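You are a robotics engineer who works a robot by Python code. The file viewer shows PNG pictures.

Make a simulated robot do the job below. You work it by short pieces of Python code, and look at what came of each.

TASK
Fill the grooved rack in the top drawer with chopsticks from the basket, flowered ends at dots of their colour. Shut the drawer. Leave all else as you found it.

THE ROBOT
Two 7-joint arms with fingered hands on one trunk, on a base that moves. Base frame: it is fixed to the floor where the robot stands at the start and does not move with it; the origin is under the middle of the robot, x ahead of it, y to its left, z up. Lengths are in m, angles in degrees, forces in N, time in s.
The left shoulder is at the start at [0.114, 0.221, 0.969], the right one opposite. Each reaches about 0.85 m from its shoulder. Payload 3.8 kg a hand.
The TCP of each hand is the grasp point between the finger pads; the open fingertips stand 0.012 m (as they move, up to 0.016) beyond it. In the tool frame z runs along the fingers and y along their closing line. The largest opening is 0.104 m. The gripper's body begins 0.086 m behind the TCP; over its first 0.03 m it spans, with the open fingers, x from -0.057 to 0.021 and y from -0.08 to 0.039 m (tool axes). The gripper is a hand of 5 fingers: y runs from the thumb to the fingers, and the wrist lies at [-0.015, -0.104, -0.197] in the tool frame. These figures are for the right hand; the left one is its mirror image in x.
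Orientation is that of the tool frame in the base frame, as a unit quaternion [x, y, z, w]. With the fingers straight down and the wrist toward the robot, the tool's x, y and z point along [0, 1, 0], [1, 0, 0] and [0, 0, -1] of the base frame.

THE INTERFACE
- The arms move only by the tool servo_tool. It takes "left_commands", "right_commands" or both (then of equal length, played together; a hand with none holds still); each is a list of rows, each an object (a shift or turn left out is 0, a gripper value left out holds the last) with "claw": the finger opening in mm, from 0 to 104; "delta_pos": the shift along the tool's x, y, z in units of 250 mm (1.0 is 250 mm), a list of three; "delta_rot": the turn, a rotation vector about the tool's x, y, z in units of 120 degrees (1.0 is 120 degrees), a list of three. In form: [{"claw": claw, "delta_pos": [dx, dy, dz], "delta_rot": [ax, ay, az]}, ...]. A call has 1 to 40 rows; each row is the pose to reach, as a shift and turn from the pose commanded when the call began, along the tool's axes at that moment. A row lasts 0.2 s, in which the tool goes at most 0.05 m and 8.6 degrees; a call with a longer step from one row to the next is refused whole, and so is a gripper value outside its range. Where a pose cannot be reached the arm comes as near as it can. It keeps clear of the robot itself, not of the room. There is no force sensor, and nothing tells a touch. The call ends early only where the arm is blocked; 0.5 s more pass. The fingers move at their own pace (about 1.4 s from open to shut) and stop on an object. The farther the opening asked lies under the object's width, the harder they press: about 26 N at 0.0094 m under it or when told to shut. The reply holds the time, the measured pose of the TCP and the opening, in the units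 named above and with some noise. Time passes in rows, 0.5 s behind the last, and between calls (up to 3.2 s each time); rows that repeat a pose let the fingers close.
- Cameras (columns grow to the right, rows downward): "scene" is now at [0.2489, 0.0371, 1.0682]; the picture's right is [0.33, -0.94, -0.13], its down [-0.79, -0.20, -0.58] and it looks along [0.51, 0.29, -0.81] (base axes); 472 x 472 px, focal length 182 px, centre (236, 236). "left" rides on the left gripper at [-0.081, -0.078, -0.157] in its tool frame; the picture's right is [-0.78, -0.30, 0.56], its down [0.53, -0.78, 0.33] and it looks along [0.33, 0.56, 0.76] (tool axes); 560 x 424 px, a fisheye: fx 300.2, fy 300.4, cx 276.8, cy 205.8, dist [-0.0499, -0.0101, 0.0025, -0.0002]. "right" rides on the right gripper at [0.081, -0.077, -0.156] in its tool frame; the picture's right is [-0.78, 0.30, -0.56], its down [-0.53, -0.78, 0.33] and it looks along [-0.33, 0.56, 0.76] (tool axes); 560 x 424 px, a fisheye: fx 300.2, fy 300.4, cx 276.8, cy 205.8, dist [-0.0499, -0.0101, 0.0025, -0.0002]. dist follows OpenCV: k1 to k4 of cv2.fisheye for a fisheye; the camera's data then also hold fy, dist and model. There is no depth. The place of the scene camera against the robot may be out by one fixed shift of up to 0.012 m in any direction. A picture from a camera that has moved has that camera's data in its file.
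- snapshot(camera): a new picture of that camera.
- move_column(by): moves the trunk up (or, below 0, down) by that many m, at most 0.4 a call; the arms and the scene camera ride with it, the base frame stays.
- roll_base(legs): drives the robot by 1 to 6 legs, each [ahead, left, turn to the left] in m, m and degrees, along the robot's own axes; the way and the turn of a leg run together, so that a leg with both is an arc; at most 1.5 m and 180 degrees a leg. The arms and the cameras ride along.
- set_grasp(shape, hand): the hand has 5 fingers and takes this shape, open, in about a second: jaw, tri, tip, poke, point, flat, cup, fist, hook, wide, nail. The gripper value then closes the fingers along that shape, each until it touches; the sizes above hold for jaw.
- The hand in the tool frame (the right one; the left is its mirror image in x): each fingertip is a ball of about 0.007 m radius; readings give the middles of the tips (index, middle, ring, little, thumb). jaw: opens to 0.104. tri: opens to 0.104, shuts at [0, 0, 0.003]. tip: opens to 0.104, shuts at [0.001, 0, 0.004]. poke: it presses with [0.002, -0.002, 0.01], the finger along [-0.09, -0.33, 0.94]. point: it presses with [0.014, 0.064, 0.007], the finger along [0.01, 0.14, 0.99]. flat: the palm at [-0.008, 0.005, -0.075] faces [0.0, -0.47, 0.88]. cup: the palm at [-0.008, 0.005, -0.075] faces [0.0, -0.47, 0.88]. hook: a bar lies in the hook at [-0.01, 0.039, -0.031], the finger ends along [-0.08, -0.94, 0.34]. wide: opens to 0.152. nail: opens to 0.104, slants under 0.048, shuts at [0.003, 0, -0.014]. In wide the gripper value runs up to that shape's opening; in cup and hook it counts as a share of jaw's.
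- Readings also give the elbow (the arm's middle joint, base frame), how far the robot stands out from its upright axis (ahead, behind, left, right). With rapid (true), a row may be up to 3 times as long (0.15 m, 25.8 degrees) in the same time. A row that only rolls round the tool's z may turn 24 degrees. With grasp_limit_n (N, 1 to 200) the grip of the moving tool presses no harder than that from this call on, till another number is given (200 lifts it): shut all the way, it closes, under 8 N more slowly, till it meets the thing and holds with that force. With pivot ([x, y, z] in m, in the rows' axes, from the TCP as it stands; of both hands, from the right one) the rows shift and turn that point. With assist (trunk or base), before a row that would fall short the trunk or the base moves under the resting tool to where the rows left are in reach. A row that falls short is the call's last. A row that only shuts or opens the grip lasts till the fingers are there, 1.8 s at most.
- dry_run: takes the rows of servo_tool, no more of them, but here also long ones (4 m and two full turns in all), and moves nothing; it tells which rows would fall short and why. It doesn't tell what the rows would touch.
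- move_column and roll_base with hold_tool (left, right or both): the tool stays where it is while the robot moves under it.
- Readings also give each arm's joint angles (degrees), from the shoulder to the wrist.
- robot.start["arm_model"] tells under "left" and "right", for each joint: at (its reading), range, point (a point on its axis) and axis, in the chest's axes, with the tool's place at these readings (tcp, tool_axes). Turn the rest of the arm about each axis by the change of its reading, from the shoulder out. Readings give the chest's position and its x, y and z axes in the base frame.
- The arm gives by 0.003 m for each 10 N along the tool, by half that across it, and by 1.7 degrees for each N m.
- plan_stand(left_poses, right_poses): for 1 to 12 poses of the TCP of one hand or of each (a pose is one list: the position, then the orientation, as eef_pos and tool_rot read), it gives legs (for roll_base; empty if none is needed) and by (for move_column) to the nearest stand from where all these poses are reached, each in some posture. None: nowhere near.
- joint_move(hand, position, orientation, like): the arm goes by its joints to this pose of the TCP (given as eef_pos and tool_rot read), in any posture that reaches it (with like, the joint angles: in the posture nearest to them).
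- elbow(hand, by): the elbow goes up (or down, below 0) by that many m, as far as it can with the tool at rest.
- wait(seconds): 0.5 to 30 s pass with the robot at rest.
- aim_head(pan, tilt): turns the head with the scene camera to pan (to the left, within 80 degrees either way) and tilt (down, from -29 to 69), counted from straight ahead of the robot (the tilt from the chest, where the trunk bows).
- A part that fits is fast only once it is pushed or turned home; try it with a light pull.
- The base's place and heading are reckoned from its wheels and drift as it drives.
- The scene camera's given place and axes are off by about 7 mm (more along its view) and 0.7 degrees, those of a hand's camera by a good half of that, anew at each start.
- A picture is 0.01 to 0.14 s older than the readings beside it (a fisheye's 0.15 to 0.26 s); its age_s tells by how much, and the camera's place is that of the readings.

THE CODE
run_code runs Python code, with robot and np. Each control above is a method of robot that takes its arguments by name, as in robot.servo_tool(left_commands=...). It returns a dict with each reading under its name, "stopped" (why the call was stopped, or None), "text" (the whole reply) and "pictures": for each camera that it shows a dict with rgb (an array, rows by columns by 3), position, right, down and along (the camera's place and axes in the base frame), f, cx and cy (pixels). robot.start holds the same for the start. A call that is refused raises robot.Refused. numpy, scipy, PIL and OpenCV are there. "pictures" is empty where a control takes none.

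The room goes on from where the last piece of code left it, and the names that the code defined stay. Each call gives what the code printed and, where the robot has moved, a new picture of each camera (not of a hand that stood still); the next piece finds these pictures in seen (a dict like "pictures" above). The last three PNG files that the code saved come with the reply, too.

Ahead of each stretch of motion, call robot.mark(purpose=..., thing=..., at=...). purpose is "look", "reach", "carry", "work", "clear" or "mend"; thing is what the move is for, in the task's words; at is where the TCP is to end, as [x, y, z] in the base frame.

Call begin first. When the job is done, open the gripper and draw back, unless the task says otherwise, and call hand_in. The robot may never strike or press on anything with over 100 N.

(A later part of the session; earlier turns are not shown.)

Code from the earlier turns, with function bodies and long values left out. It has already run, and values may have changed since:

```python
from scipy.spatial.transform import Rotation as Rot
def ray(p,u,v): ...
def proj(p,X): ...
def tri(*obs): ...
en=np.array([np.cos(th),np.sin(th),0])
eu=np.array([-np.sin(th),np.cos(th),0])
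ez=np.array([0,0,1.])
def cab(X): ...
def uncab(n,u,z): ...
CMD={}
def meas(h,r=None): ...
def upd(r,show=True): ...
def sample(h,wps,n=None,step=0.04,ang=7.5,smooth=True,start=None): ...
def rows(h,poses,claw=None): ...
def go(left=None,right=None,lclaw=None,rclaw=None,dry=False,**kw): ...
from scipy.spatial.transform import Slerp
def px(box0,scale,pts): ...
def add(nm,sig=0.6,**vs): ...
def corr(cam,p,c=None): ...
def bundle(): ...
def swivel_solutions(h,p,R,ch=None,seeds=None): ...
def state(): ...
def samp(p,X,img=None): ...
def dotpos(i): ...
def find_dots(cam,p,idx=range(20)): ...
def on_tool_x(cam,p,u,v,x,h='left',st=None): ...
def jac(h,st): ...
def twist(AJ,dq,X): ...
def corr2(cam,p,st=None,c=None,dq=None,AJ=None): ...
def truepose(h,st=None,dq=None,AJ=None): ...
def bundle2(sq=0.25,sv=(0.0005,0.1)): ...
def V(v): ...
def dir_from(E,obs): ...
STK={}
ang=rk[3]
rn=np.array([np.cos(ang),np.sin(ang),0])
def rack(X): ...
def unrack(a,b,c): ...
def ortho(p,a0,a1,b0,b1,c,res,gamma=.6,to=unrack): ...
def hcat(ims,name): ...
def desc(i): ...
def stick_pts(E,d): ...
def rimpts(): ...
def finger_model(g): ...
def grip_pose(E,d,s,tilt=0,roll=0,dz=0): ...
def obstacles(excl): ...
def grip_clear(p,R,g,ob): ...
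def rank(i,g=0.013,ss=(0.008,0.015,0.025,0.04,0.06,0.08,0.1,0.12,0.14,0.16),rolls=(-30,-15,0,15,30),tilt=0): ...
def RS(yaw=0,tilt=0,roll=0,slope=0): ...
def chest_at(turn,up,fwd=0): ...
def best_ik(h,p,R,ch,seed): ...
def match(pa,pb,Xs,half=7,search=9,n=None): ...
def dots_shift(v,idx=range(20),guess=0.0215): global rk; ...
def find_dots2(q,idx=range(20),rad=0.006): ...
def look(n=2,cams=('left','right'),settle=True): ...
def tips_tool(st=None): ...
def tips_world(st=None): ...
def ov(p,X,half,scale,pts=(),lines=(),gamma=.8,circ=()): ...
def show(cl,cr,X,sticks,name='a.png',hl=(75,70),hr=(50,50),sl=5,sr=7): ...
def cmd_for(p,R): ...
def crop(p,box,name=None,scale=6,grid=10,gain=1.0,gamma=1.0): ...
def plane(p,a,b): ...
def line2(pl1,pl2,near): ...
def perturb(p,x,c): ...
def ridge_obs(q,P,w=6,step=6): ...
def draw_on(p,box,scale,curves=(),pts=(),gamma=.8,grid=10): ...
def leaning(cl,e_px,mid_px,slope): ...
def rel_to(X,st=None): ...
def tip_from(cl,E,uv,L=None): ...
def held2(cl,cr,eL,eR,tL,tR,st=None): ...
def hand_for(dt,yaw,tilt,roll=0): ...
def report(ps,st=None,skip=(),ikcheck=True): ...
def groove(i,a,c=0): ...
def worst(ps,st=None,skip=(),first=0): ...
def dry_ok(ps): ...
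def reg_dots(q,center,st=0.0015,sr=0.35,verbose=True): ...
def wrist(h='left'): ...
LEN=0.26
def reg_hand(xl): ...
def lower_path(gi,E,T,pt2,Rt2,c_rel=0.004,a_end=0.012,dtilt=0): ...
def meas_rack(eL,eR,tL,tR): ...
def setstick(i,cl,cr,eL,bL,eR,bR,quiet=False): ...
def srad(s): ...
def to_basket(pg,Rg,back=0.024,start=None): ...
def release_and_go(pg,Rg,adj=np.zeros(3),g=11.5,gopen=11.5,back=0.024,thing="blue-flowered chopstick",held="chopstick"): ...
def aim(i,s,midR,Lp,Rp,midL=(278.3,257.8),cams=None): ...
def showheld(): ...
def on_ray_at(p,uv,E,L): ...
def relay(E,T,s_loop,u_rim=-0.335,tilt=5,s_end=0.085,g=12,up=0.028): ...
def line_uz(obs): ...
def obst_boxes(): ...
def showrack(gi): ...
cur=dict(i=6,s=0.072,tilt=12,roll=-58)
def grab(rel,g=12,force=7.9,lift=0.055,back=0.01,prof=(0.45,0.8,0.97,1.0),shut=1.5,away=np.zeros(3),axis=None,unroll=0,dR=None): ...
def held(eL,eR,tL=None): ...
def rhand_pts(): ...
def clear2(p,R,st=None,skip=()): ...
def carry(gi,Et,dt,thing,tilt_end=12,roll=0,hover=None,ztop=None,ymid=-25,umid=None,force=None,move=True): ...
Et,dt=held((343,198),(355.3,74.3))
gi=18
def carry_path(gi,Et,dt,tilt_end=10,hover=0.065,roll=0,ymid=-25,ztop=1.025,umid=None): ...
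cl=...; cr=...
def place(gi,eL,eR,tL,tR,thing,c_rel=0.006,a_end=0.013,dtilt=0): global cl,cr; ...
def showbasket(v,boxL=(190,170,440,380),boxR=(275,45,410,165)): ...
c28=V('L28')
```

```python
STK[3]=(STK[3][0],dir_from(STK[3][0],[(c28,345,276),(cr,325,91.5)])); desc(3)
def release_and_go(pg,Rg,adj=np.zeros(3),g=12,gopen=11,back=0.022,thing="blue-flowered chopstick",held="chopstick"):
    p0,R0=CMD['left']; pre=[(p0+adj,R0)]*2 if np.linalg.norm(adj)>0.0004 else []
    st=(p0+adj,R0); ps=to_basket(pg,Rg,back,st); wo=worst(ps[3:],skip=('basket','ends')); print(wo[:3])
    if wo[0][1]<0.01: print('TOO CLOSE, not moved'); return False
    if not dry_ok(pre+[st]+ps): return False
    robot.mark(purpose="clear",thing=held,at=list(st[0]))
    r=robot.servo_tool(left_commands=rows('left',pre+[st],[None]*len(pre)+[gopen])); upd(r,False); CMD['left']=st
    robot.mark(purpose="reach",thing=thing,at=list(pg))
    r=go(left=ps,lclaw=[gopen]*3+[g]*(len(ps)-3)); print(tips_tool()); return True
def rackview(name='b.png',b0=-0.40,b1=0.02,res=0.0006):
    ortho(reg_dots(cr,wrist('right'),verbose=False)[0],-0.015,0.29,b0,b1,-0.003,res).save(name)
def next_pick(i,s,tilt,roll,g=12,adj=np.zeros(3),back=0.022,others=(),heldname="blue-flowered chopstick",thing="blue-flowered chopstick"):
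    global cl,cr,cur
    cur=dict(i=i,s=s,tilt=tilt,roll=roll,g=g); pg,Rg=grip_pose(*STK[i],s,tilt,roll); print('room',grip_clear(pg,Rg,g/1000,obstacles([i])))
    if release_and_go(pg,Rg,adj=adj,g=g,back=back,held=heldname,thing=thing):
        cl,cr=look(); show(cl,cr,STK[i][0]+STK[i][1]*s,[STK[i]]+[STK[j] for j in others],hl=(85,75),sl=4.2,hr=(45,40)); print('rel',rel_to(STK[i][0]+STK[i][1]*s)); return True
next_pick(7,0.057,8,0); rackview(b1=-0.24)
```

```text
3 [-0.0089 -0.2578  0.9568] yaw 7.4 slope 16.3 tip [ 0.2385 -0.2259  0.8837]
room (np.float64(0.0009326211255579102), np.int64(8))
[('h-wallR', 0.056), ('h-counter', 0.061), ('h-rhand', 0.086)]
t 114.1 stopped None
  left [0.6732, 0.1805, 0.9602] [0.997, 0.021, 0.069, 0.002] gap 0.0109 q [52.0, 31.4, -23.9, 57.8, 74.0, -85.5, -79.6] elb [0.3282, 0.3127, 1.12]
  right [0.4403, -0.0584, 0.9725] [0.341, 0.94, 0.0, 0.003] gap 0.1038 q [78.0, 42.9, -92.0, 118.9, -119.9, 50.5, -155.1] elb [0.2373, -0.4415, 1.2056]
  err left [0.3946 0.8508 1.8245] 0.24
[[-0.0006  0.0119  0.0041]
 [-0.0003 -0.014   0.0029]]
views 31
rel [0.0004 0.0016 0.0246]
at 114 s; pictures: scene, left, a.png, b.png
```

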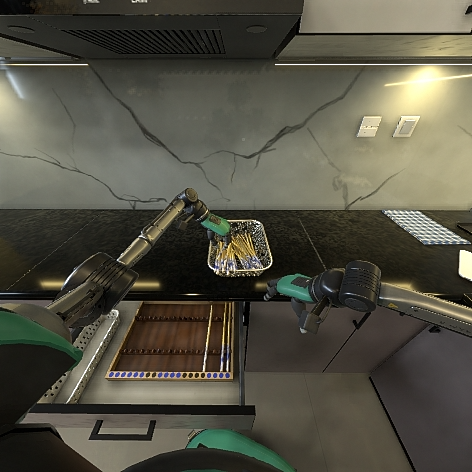

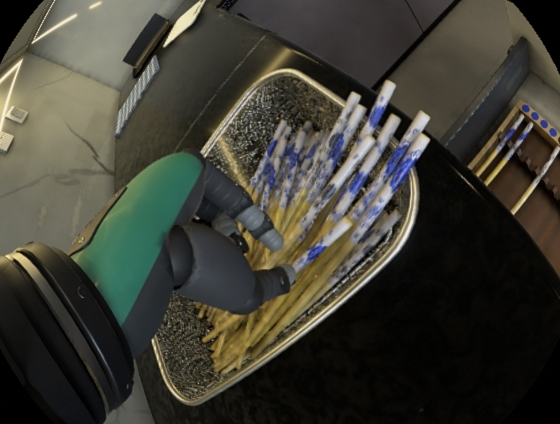

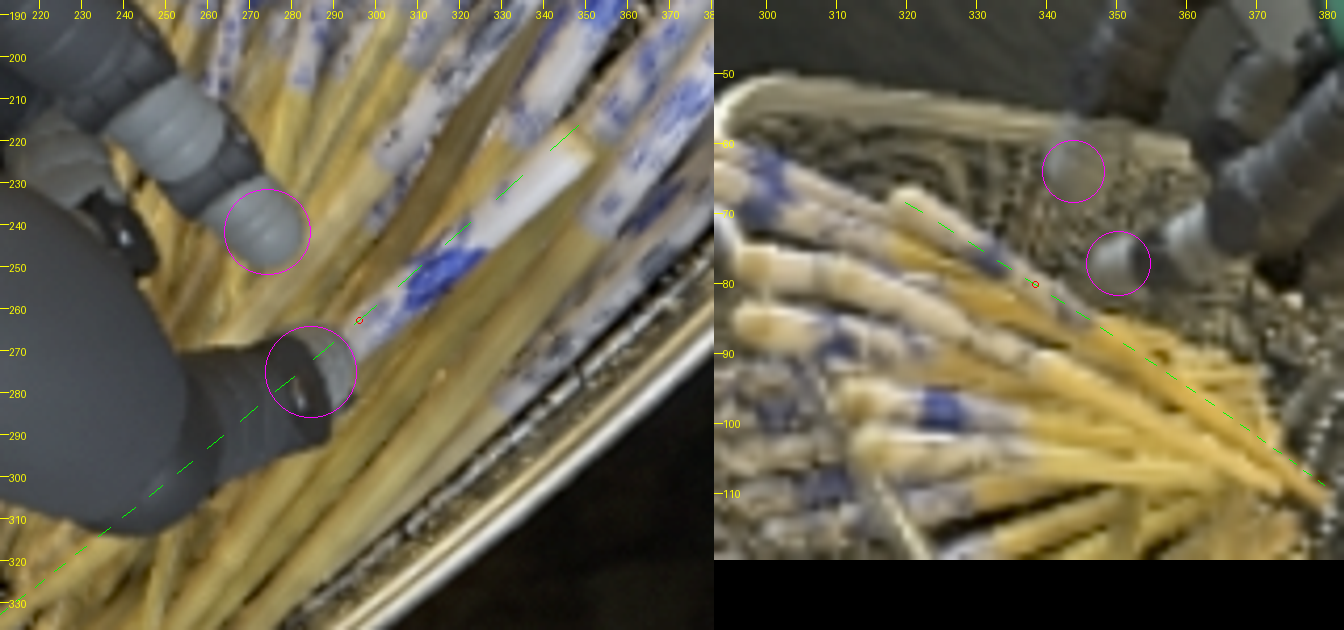

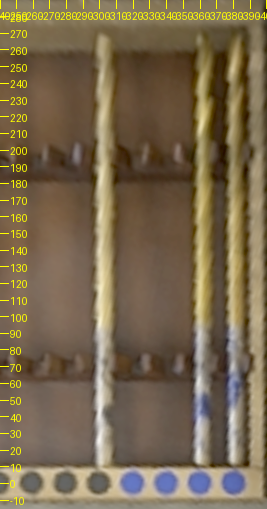

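```python
def fix(i,s,px_L,wR=0.5):
    """shift the model point so that the stick's axis passes through px_L in the left picture"""
    E,d=STK[i]; X=E+d*s; o,r_=ray(cl,*px_L); n=np.cross(r_,d); n/=np.linalg.norm(n)
    h=np.cross(ez,d); h/=np.linalg.norm(h); v=X-cr['position']; v-=d*(v@d); v/=np.linalg.norm(v); v*=np.sign(v@h)
    m=h*(1-wR)+v*wR; t=((o-X)@n)/(m@n); print('fix mm',np.round(np.array([m@en,m@eu,m[2]])*t*1000,1)); return X+m*t
def pick(px_L=None,lift=0.065,dz=-0.0004,dy=0,force=7.9,thing="blue-flowered chopstick",wR=0.5,away=np.zeros(3),shut=1.5,back=0.01):
    global cl,cr
    i=cur['i']; X=fix(i,cur['s'],px_L,wR) if px_L else STK[i][0]+STK[i][1]*cur['s']; rel=rel_to(X)+[0,dy,dz]; print('rel',rel)
    robot.mark(purpose="reach",thing=thing,at=list(X))
    grab(rel,g=cur['g'],force=force,lift=lift,back=back,away=away,axis=STK[i][1],unroll=-np.clip(cur['roll'],-38,38),shut=shut)
    cl,cr=look(); c=proj(cr,meas('left')[0]); x,y=int(c[0]),int(c[1])
    hcat([crop(cl,(180,130,410,380),None,3,10,gamma=.7),crop(cr,(x-65,max(0,y-45),x+45,y+65),None,6.5,10,gamma=.7)],'a.png')
pick((313,253.3))
```

```text
fix mm [ 0.3  2.8 -0.7]
rel [ 0.0002 -0.0012  0.0248]
t 117.7 stopped None
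  left [0.6672, 0.1783, 1.0017] [0.997, 0.022, 0.069, 0.001] gap 0.0014 q [53.1, 33.0, -22.7, 63.2, 74.4, -89.3, -74.8] elb [0.3286, 0.3213, 1.1298]
  right [0.4402, -0.0583, 0.9725] [0.343, 0.939, -0.001, 0.002] gap 0.1038 q [78.0, 42.9, -92.0, 118.9, -119.9, 50.5, -155.1] elb [0.2373, -0.4415, 1.2056]
  err left [ 0.6664 -0.5997  2.858 ] 0.14
[[-0.0012  0.0069  0.0049]
 [-0.0003 -0.0116  0.0037]]
views 32
at 118 s; pictures: scene, left, a.png
```

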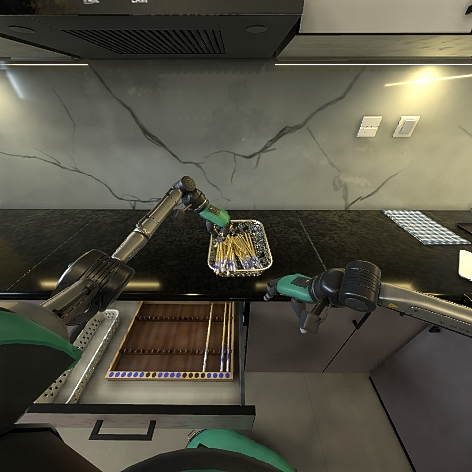

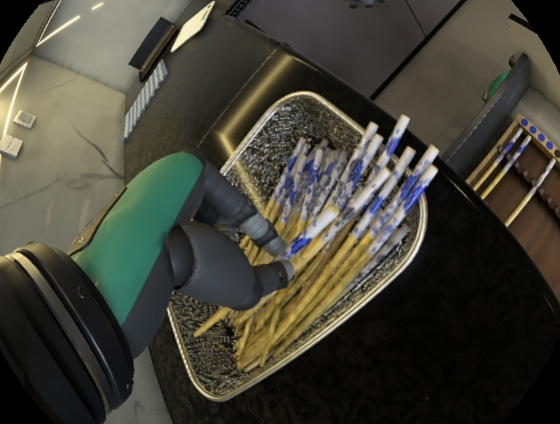

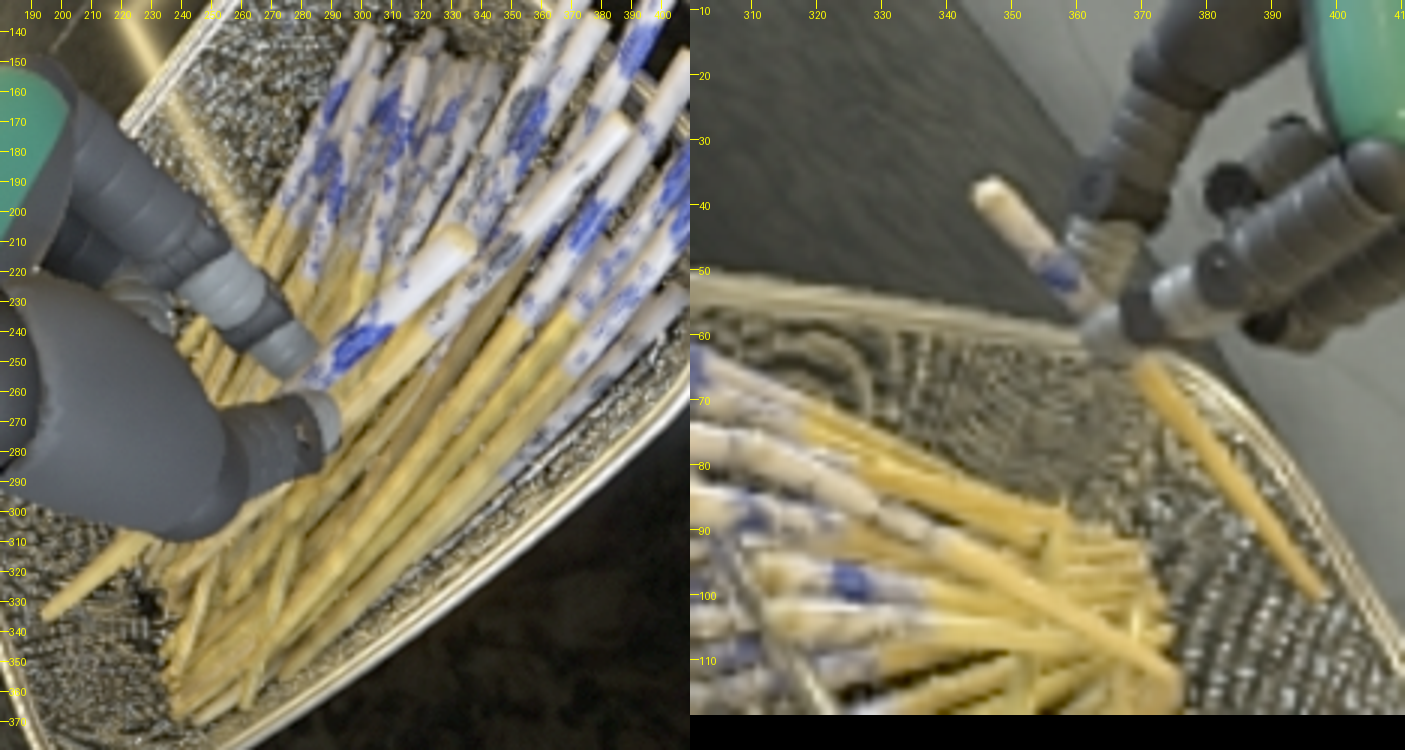

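```python
def nominal(Et,dt,yaw=-1.5,dp=1.5):
    s=-Et[0]/dt[0]; pin=Et+dt*s; p=np.arcsin(dt[2])+np.radians(dp); y=np.radians(yaw)
    d=np.array([np.cos(p)*np.cos(y),np.cos(p)*np.sin(y),np.sin(p)]); return pin-d*s,d
def take(g_i,eL,eR,tL=None,thing="blue-flowered chopstick",**kw):
    global cl,cr,gi,Et,dt
    gi=g_i; Et,dt=held(eL,eR,tL); y=np.degrees(np.arctan2(dt[1],dt[0]))
    if carry(gi,*nominal(Et,dt,yaw=0.3*y-1),thing,**kw):
        cl,cr=look(); c=proj(cr,groove(gi,0.14,0.04)); x,y=int(c[0]),int(c[1])
        hcat([crop(cl,(170,140,390,365),None,3,10,gamma=.6),crop(cr,(x-75,max(0,y-35),x+75,y+35),None,5,10,gamma=.6)],'a.png')
take(17,(332.3,208.5),(346.3,38.5),(194.5,335),tilt_end=11)
```

```text
end in tool [-0.0522 -0.0044 -0.015 ] [0.0, 0.0] s 0.0557 yaw 2.0 pitch 23.8 tip [ 0.3141 -0.2598  0.9385] tip px [194.5 335. ]
hover 0.068 ztop 1.052 [('s-ends', 0.003), ('s-counter', 0.016), ('s-basket', 0.024), ('s-front', 0.041)]
t 121.9 stopped None
  left [0.4105, 0.1314, 0.7673] [0.991, 0.094, 0.095, -0.01] gap 0.0016 q [-16.4, 30.6, -8.1, 110.4, 53.8, -57.9, -67.1] elb [0.0661, 0.3574, 1.0145]
  right [0.4402, -0.0584, 0.9725] [0.343, 0.939, -0.001, 0.002] gap 0.1038 q [78.0, 42.9, -92.0, 118.9, -119.9, 50.5, -155.1] elb [0.2373, -0.4415, 1.2056]
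  err left [ 0.3879 -0.5766  1.0323] 0.25
[[-0.0012  0.0069  0.0049]
 [-0.001  -0.0112  0.0028]]
views 33
at 122 s; pictures: scene, left, a.png
```

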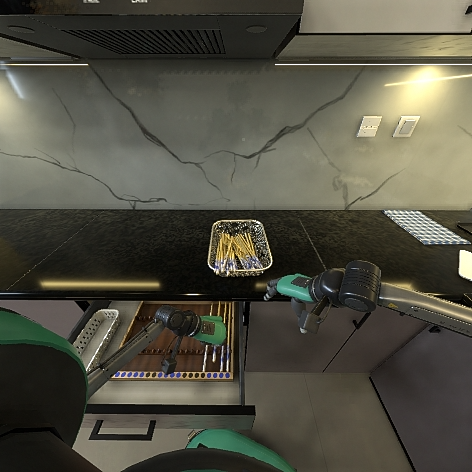

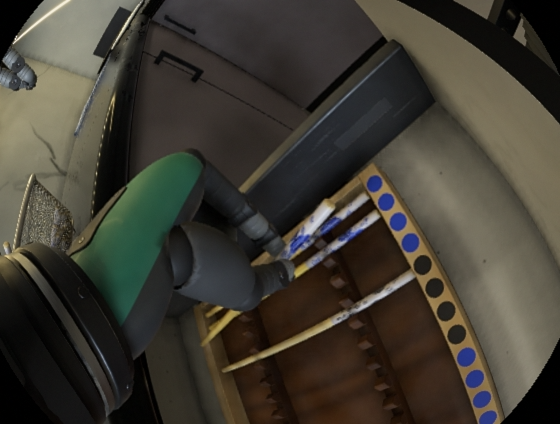

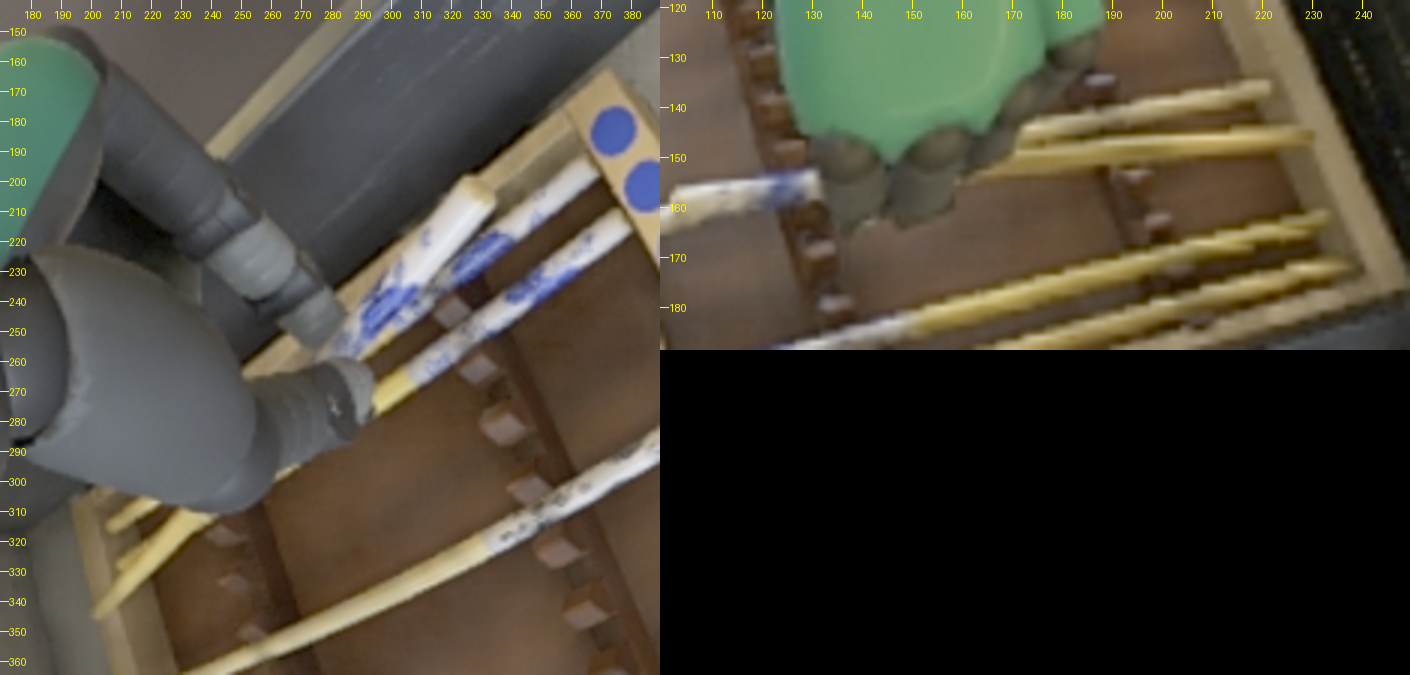

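```python
place(gi,(329.3,202.3),(102.5,158.5),(201.3,344.3),(230,145.5),"blue-flowered chopstick",c_rel=0.0105,a_end=0.0132)
showbasket('L32',boxL=(220,105,450,380))
```

```text
dots 11 t [-1.1 -0.6 -0.4] r [-0.09  0.28 -0.31] res 0.05 was [-2.9  2.3]
dots 20 t [-0.4  0.2 -0. ] r [0.02 0.17 0.04] res 0.03 was [1.  0.2]
end [ 0.0096 -0.3406  0.0859] [0.0003, 0.0003] tip [ 0.2605 -0.3365  0.0203] [0.0001, 0.0001] len 0.2594
 bar 0.071 groove 16.95 height 0.0699
 bar 0.196 groove 16.85 height 0.0372
s 0.0574 dyaw -0.9 shift [ 0.0051 -0.0008 -0.0609] slope 14.7
[('h-front', 0.023), ('h-wallR', 0.031)]
t 123.7 stopped None
  left [0.414, 0.1315, 0.7062] [0.991, 0.088, 0.096, -0.007] gap 0.0017 q [-12.6, 27.9, -12.1, 97.3, 56.7, -51.5, -76.3] elb [0.0804, 0.3406, 1.0029]
  right [0.4402, -0.0584, 0.9725] [0.343, 0.939, -0.001, 0.002] gap 0.1038 q [78.0, 42.9, -92.0, 118.9, -119.9, 50.5, -155.1] elb [0.2373, -0.4415, 1.2056]
  err left [-1.1894 -0.6924  0.8536] 0.13
views 34
at 124 s; pictures: scene, left, a.png, b.png
```

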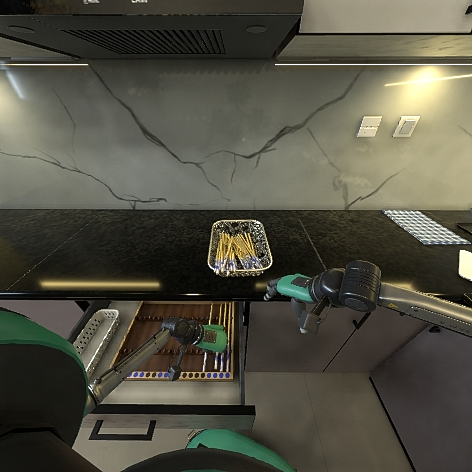

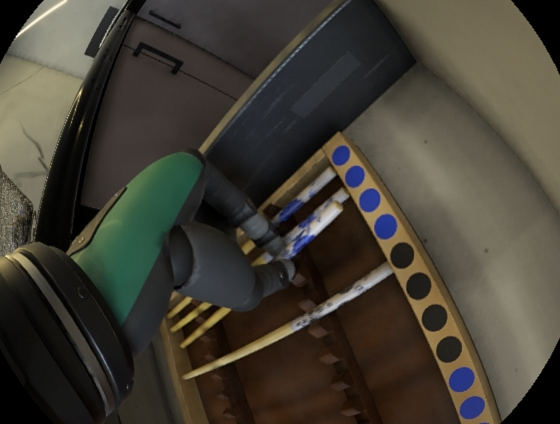

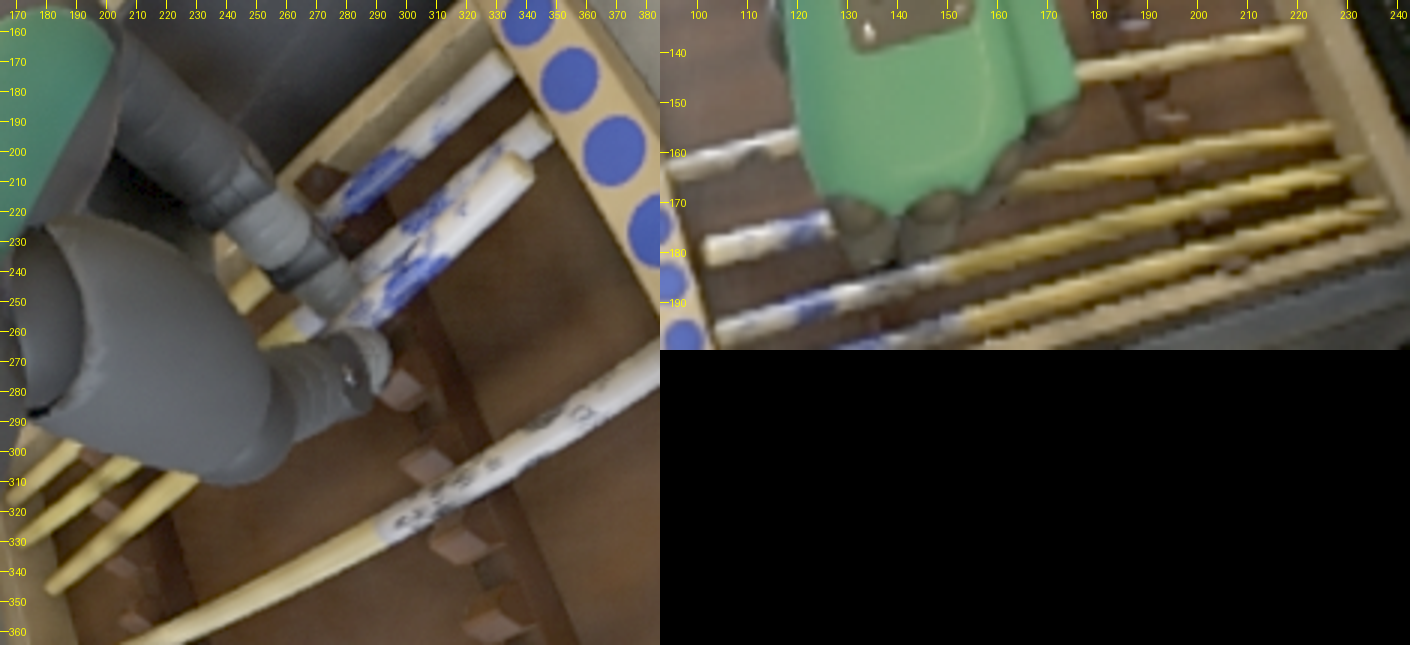

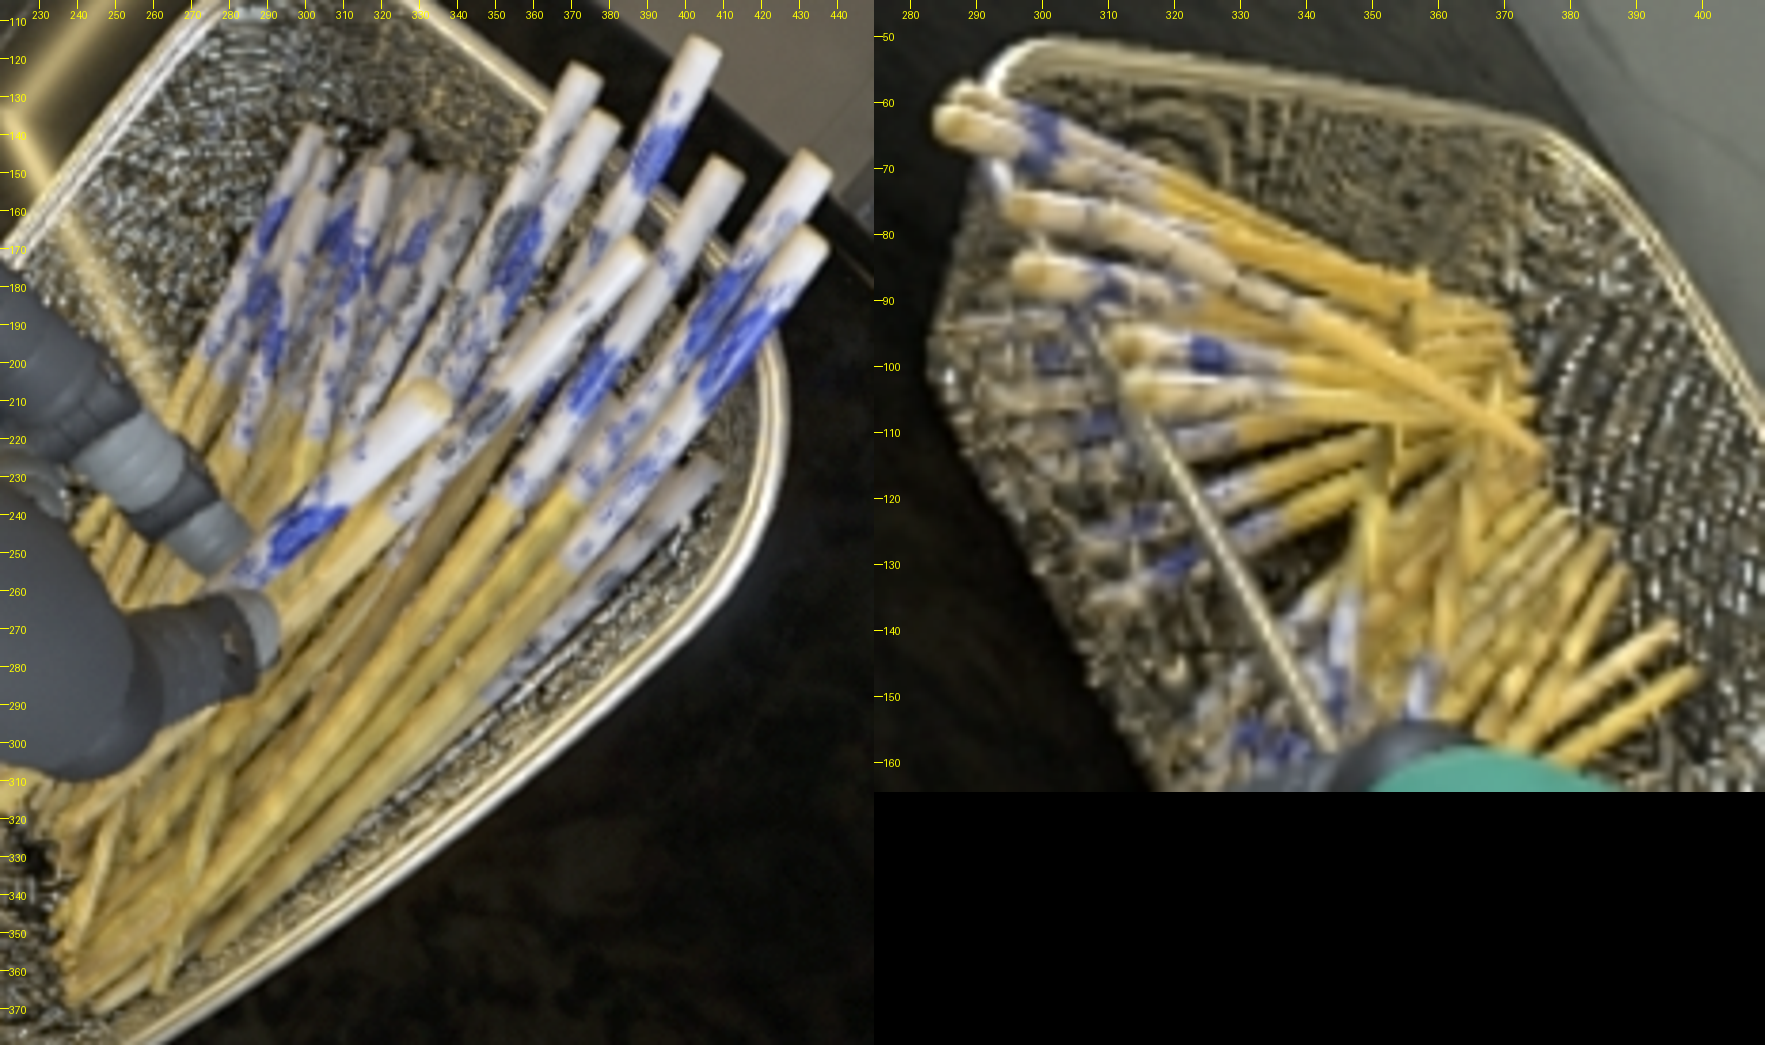

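```python
E,T,pt2,Rt2=meas_rack((339,203.7),(101.5,180),(180.7,346.3),(226.7,155.3))
del STK[7]; c32=V('L32')
for i,a in {5:((374,122.5),(325,208),(314.7,104),(338.3,105.5)),4:((378.5,135.5),(331,214),(312.7,96.5),(337,99)),8:((386.5,169),(322,241),(310,77.5),(340.5,93)),2:((411.5,147.5),(353,236.5),(297.7,76.5),(326.5,82.5)),
            1:((434.5,146.5),(369.5,235),(286.3,63.5),(318.5,75)),0:((434,166.5),(369.5,253),(287.5,59),(318,71.5))}.items():
    setstick(i,c32,cr,*a)
E3=tri((c32,405.5,116),(cr,298.3,86))[0]; STK[3]=(E3,dir_from(E3,[(c32,366,196),(cr,325,91.5)])); desc(3)
rank(8,g=0.011,ss=(0.006,0.015,0.03,0.045,0.06,0.075,0.09),rolls=(-20,-10,0,10,20),tilt=5)
```

```text
dots 10 t [-0.9 -1.2  1.2] r [-0.19  0.26 -0.22] res 0.05 was [-1.6  4.2]
dots 20 t [-0.3 -0.3  0. ] r [0.04 0.19 0.  ] res 0.13 was [0.9 0.3]
end [ 0.0122 -0.3415  0.0176] [0.0001, 0.0001] tip [ 0.2697 -0.3408 -0.0139] [0.0007, 0.0007] len 0.2594
 bar 0.071 groove 17.04 height 0.0104
 bar 0.196 groove 17.02 height -0.0049
5 [ 0.0113 -0.2789  0.95  ] yaw 6.3 slope 14.1 band 0.0875 0.0002 0.0002
4 [ 0.017  -0.2673  0.9491] yaw 5.5 slope 12.5 band 0.0795 0.0003 0.0016
8 [ 0.0317 -0.2389  0.951 ] yaw -5.9 slope 13.7 band 0.0871 0.0003 0.0018
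2 [ 0.0073 -0.2375  0.9507] yaw 5.1 slope 12.4 band 0.0859 0.0013 0.0025
1 [-0.0048 -0.2211  0.955 ] yaw 1.4 slope 13.5 band 0.0853 0.0006 0.0019
0 [ 0.0058 -0.2114  0.9531] yaw 1.5 slope 14.5 band 0.0845 0.0001 0.0022
3 [-0.0086 -0.2566  0.9559] yaw 9.1 slope 18.1 tip [ 0.2355 -0.2175  0.8751]
stick 8 rolls (-20, -10, 0, 10, 20)
  s 0.006  -6.2(3)  -4.1(3)  -3.2(1)  -4.3(1)  -6.4(1)
  s 0.015  -4.5(3)  -2.4(3)  -2.4(2)  -3.8(2)  -5.8(1)
  s 0.03  -5.2(4)  -2.7(2)  -4.5(2)  -6.2(2)  -7.6(2)
  s 0.045  -6.6(4)  -4.8(4)  -5.9(2)  -8.1(2) -10.0(2)
  s 0.06  -8.7(4)  -6.5(4)  -6.1(2)  -8.0(2)  -8.5(2)
  s 0.075  -8.2(4)  -8.5(4)  -6.7(4)  -5.8(2)  -7.3(2)
  s 0.09  -7.5(4)  -7.3(4)  -6.0(4)  -4.3(4)  -6.2(2)
at 124 s; pictures: none, as the robot has not moved
```

```python
next_pick(5,0.072,14,-62,g=13,adj=0.0005*rn,back=0.02,others=(4,),thing="dark-flowered chopstick"); rackview(b1=-0.24)
```

```text
room (np.float64(-0.0004999186176046044), np.int64(4))
[('h-rhand', 0.022), ('h-counter', 0.061), ('h-wallR', 0.063)]
t 129.0 stopped None
  left [0.6332, 0.1046, 0.9455] [0.871, -0.051, 0.027, -0.488] gap 0.0145 q [70.1, 10.2, -68.6, 48.4, 45.0, -100.3, -55.4] elb [0.3788, 0.1929, 1.1662]
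  right [0.4403, -0.0587, 0.9725] [0.343, 0.939, 0.0, 0.003] gap 0.1038 q [78.0, 42.9, -92.0, 118.9, -119.9, 50.4, -155.1] elb [0.2373, -0.4415, 1.2056]
  err left [-1.7515  0.8579  0.565 ] 0.19
[[-0.0007  0.0134  0.0045]
 [-0.0008 -0.0141  0.0024]]
views 35
rel [0.0023 0.0021 0.0216]
at 129 s; pictures: scene, left, a.png, b.png
```

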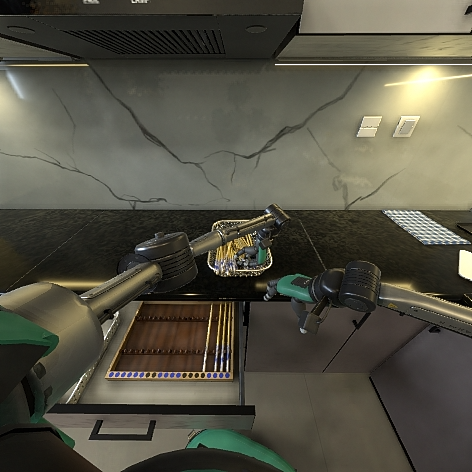

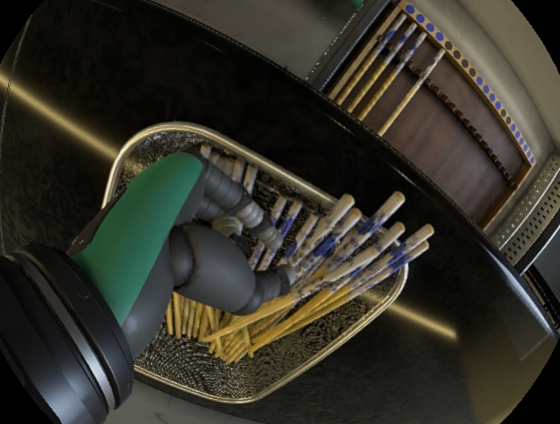

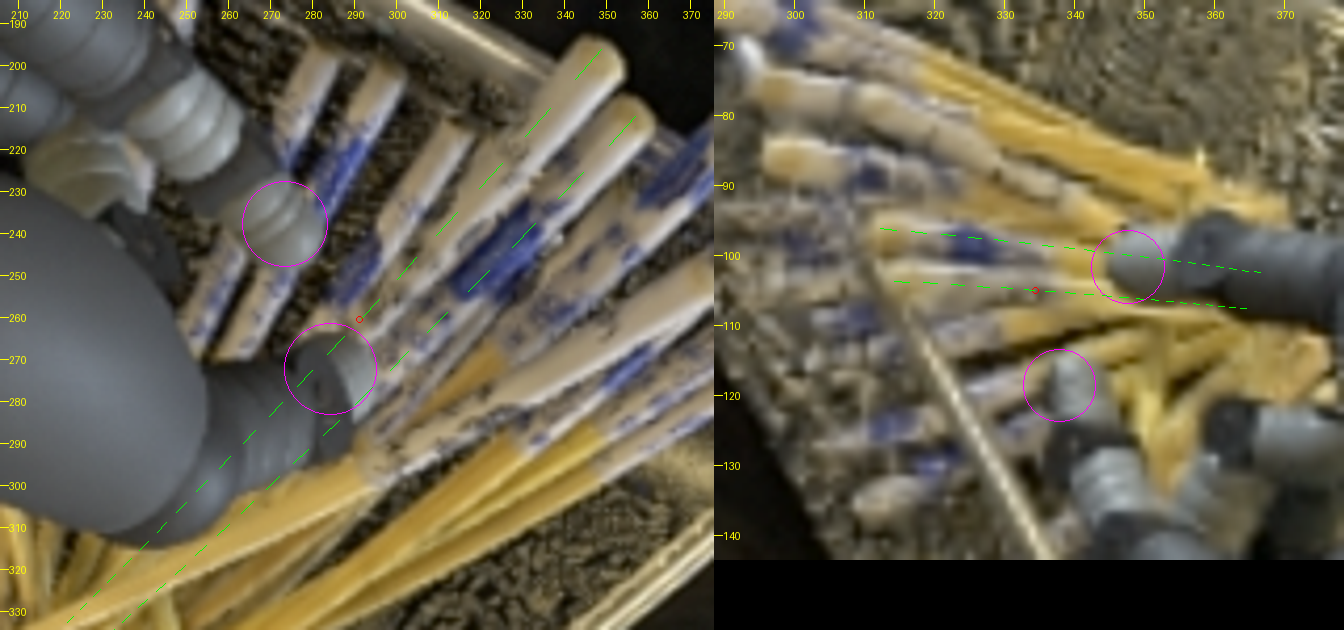

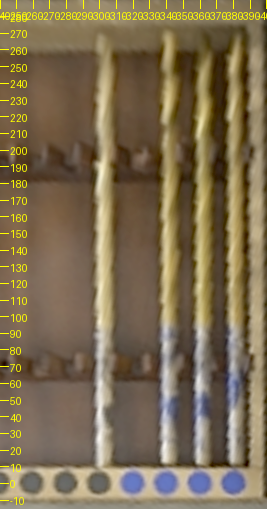

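```python
pick(None,thing="dark-flowered chopstick",away=-0.012*eu,dz=-0.0002)
```

```text
rel [0.0023 0.0021 0.0214]
t 132.5 stopped None
  left [0.6339, 0.1077, 0.9998] [0.971, 0.075, 0.089, -0.211] gap 0.0 q [60.5, 33.4, -48.9, 81.4, 59.8, -88.3, -43.0] elb [0.3468, 0.313, 1.1494]
  right [0.4402, -0.0567, 0.9724] [0.343, 0.939, -0.001, 0.002] gap 0.1038 q [78.0, 42.9, -91.9, 119.0, -119.8, 50.5, -155.1] elb [0.2373, -0.4415, 1.2056]
  err left [1.9747 0.9569 2.7419] 0.33
[[-0.002   0.0041  0.0041]
 [ 0.0018 -0.0039  0.0018]]
views 36
at 132 s; pictures: scene, left, a.png
```

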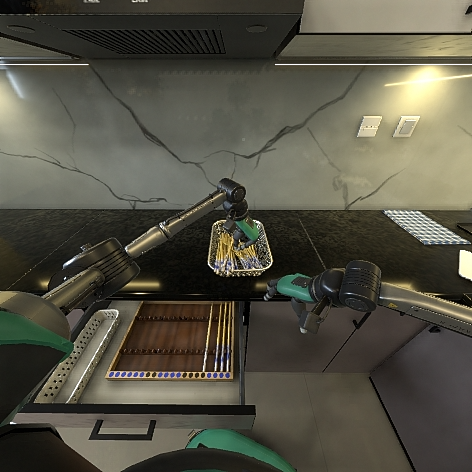

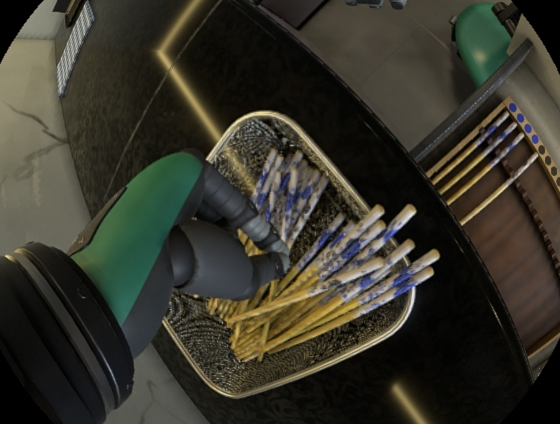

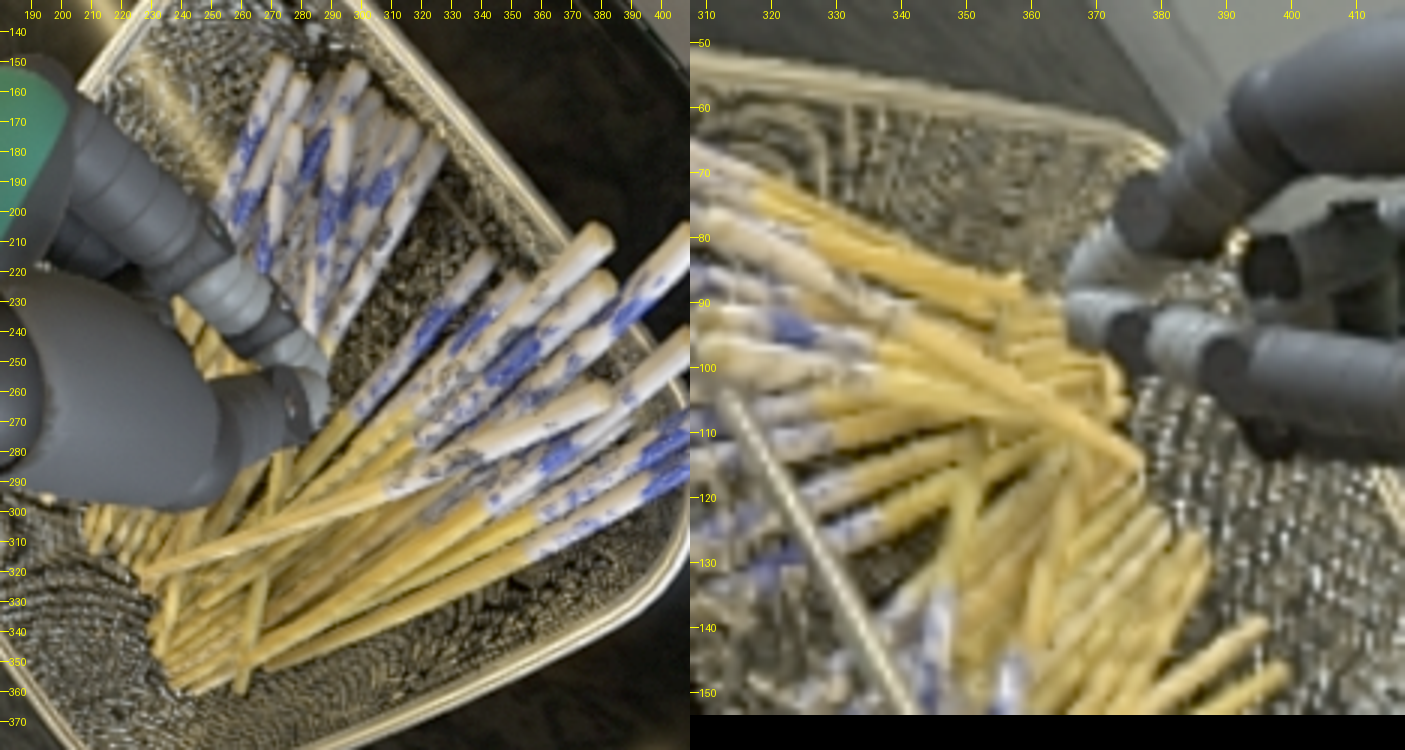

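```python
hcat([crop(cl,(280,190,445,325),None,5.5,10,gamma=.8),crop(cr,(280,50,385,130),None,8.5,10,gamma=.9)],'b.png')
```

```text
at 132 s; pictures: b.png
```

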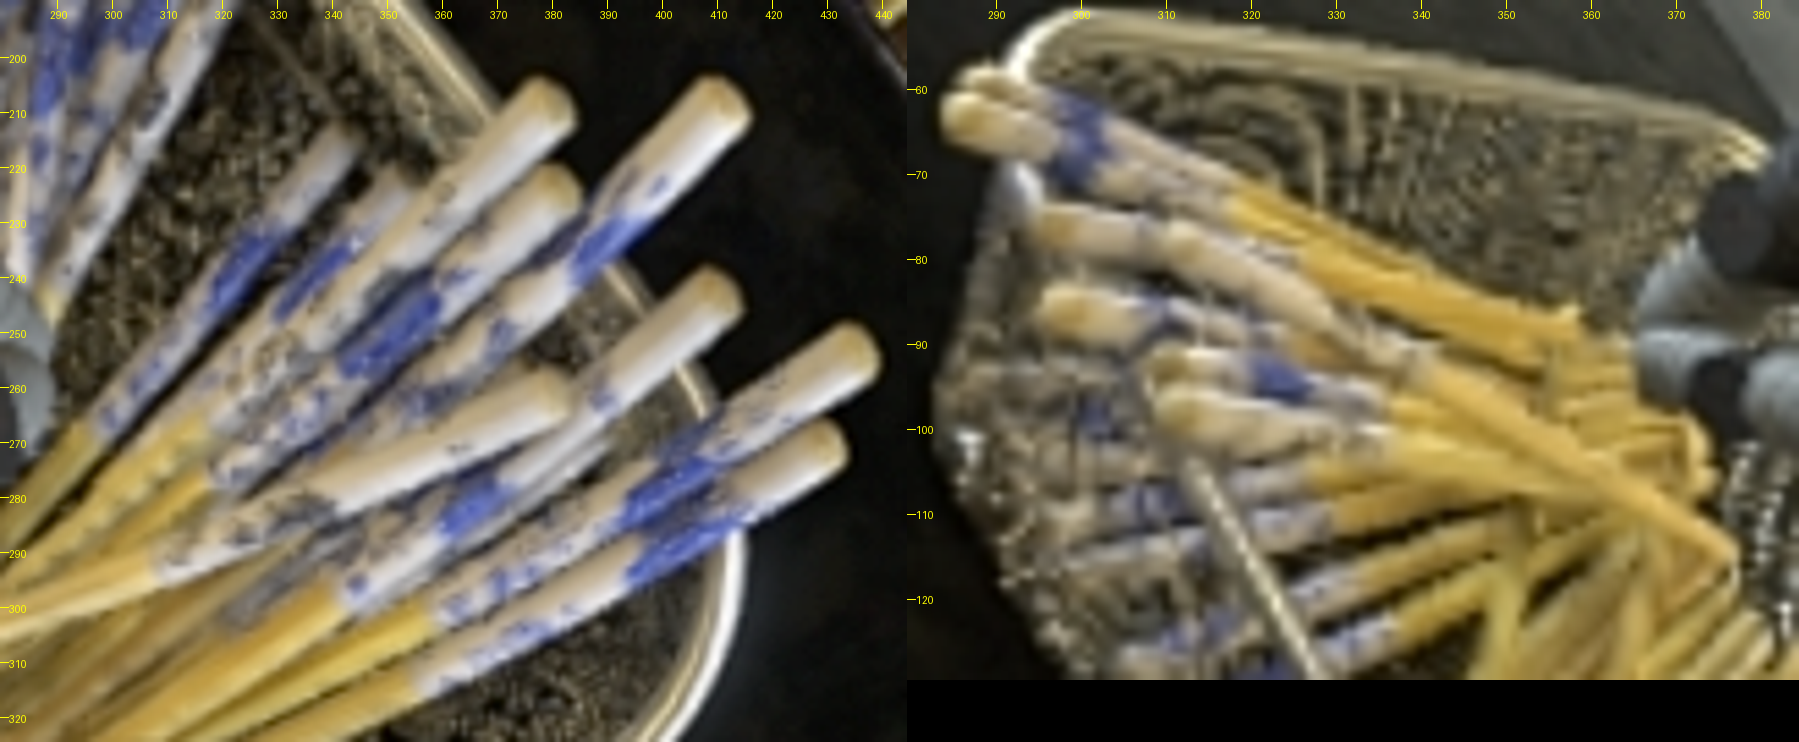

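```python
for i,a in {5:((380.5,207),(315.5,265.5),(311.3,98),(336.3,101.5)),4:((382.5,222.5),(317,277.5),(310.3,93),(336,97.5)),8:((380.5,259.5),(307.5,293),(312,78),(341.5,93)),2:((411.5,241.5),(341,297.5),(297.3,76.5),(326.5,81))}.items():
    setstick(i,cl,cr,*a)
rank(5,g=0.012,ss=(0.06,0.07,0.08),rolls=(-80,-72,-65,-58),tilt=14)
def approach(i,s,tilt,roll,g=12,back=0.018,thing="blue-flowered chopstick",others=(),purpose="mend"):
    global cl,cr,cur
    cur=dict(i=i,s=s,tilt=tilt,roll=roll,g=g); pg,Rg=grip_pose(*STK[i],s,tilt,roll); print('room',grip_clear(pg,Rg,g/1000,obstacles([i])))
    pp,Rp=cmd_for(pg-back*Rg.apply([0,0,1]),Rg); p0,R0=CMD['left']; sl=Slerp([0,1],Rot.concatenate([R0,Rp]))
    mid=pp-0.015*Rg.apply([0,0,1])+ez*0.018
    ps=sample('left',[(mid,sl(0.8)),(pp,Rp)],step=0.025,ang=8); pl=ps[-2][0]; ps=ps[:-1]+[(pl+(pp-pl)*0.75,Rp),(pp,Rp)]
    if not dry_ok(ps+[cmd_for(pg,Rg)]): return False
    robot.mark(purpose=purpose,thing=thing,at=list(pg)); go(left=ps,lclaw=g); print(tips_tool())
    cl,cr=look(); show(cl,cr,STK[i][0]+STK[i][1]*s,[STK[i]]+[STK[j] for j in others],hl=(85,75),sl=4.2,hr=(45,40)); print('rel',rel_to(STK[i][0]+STK[i][1]*s)); return True
approach(5,0.072,14,-70,g=12,thing="dark-flowered chopstick",others=(4,))
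```

```text
5 [ 0.0098 -0.2716  0.9521] yaw 4.3 slope 13.3 band 0.0848 0.0008 0.0015
4 [ 0.0163 -0.2624  0.95  ] yaw 4.0 slope 12.9 band 0.0858 0.0004 0.0006
8 [ 0.0325 -0.2412  0.9533] yaw -5.9 slope 13.0 band 0.0861 0.0007 0.0001
2 [ 0.0061 -0.2391  0.9525] yaw 5.5 slope 10.2 band 0.0832 0.0002 0.0003
stick 5 rolls (-80, -72, -65, -58)
  s 0.06  -3.5(-1)  -3.4(-1)   1.8(4)   0.8(4)
  s 0.07   3.9(4)   2.8(4)   1.8(4)   0.8(4)
  s 0.08   3.9(4)   2.8(4)   1.8(4)   0.8(4)
room (np.float64(0.0025210982748642996), np.int64(4))
t 134.3 stopped None
  left [0.6332, 0.1112, 0.9448] [0.833, -0.085, 0.022, -0.547] gap 0.011 q [71.6, 5.6, -74.2, 41.3, 43.2, -101.5, -59.3] elb [0.3751, 0.1652, 1.1676]
  right [0.4405, -0.0567, 0.9724] [0.343, 0.939, -0.002, 0.003] gap 0.1038 q [78.1, 42.9, -91.9, 119.0, -119.8, 50.5, -155.1] elb [0.2373, -0.4415, 1.2056]
  err left [0.9179 1.6349 1.2666] 0.1
[[ 0.0003  0.013   0.0038]
 [ 0.0006 -0.0145  0.0036]]
views 37
rel [0.0003 0.0028 0.0176]
at 134 s; pictures: scene, left, a.png
```

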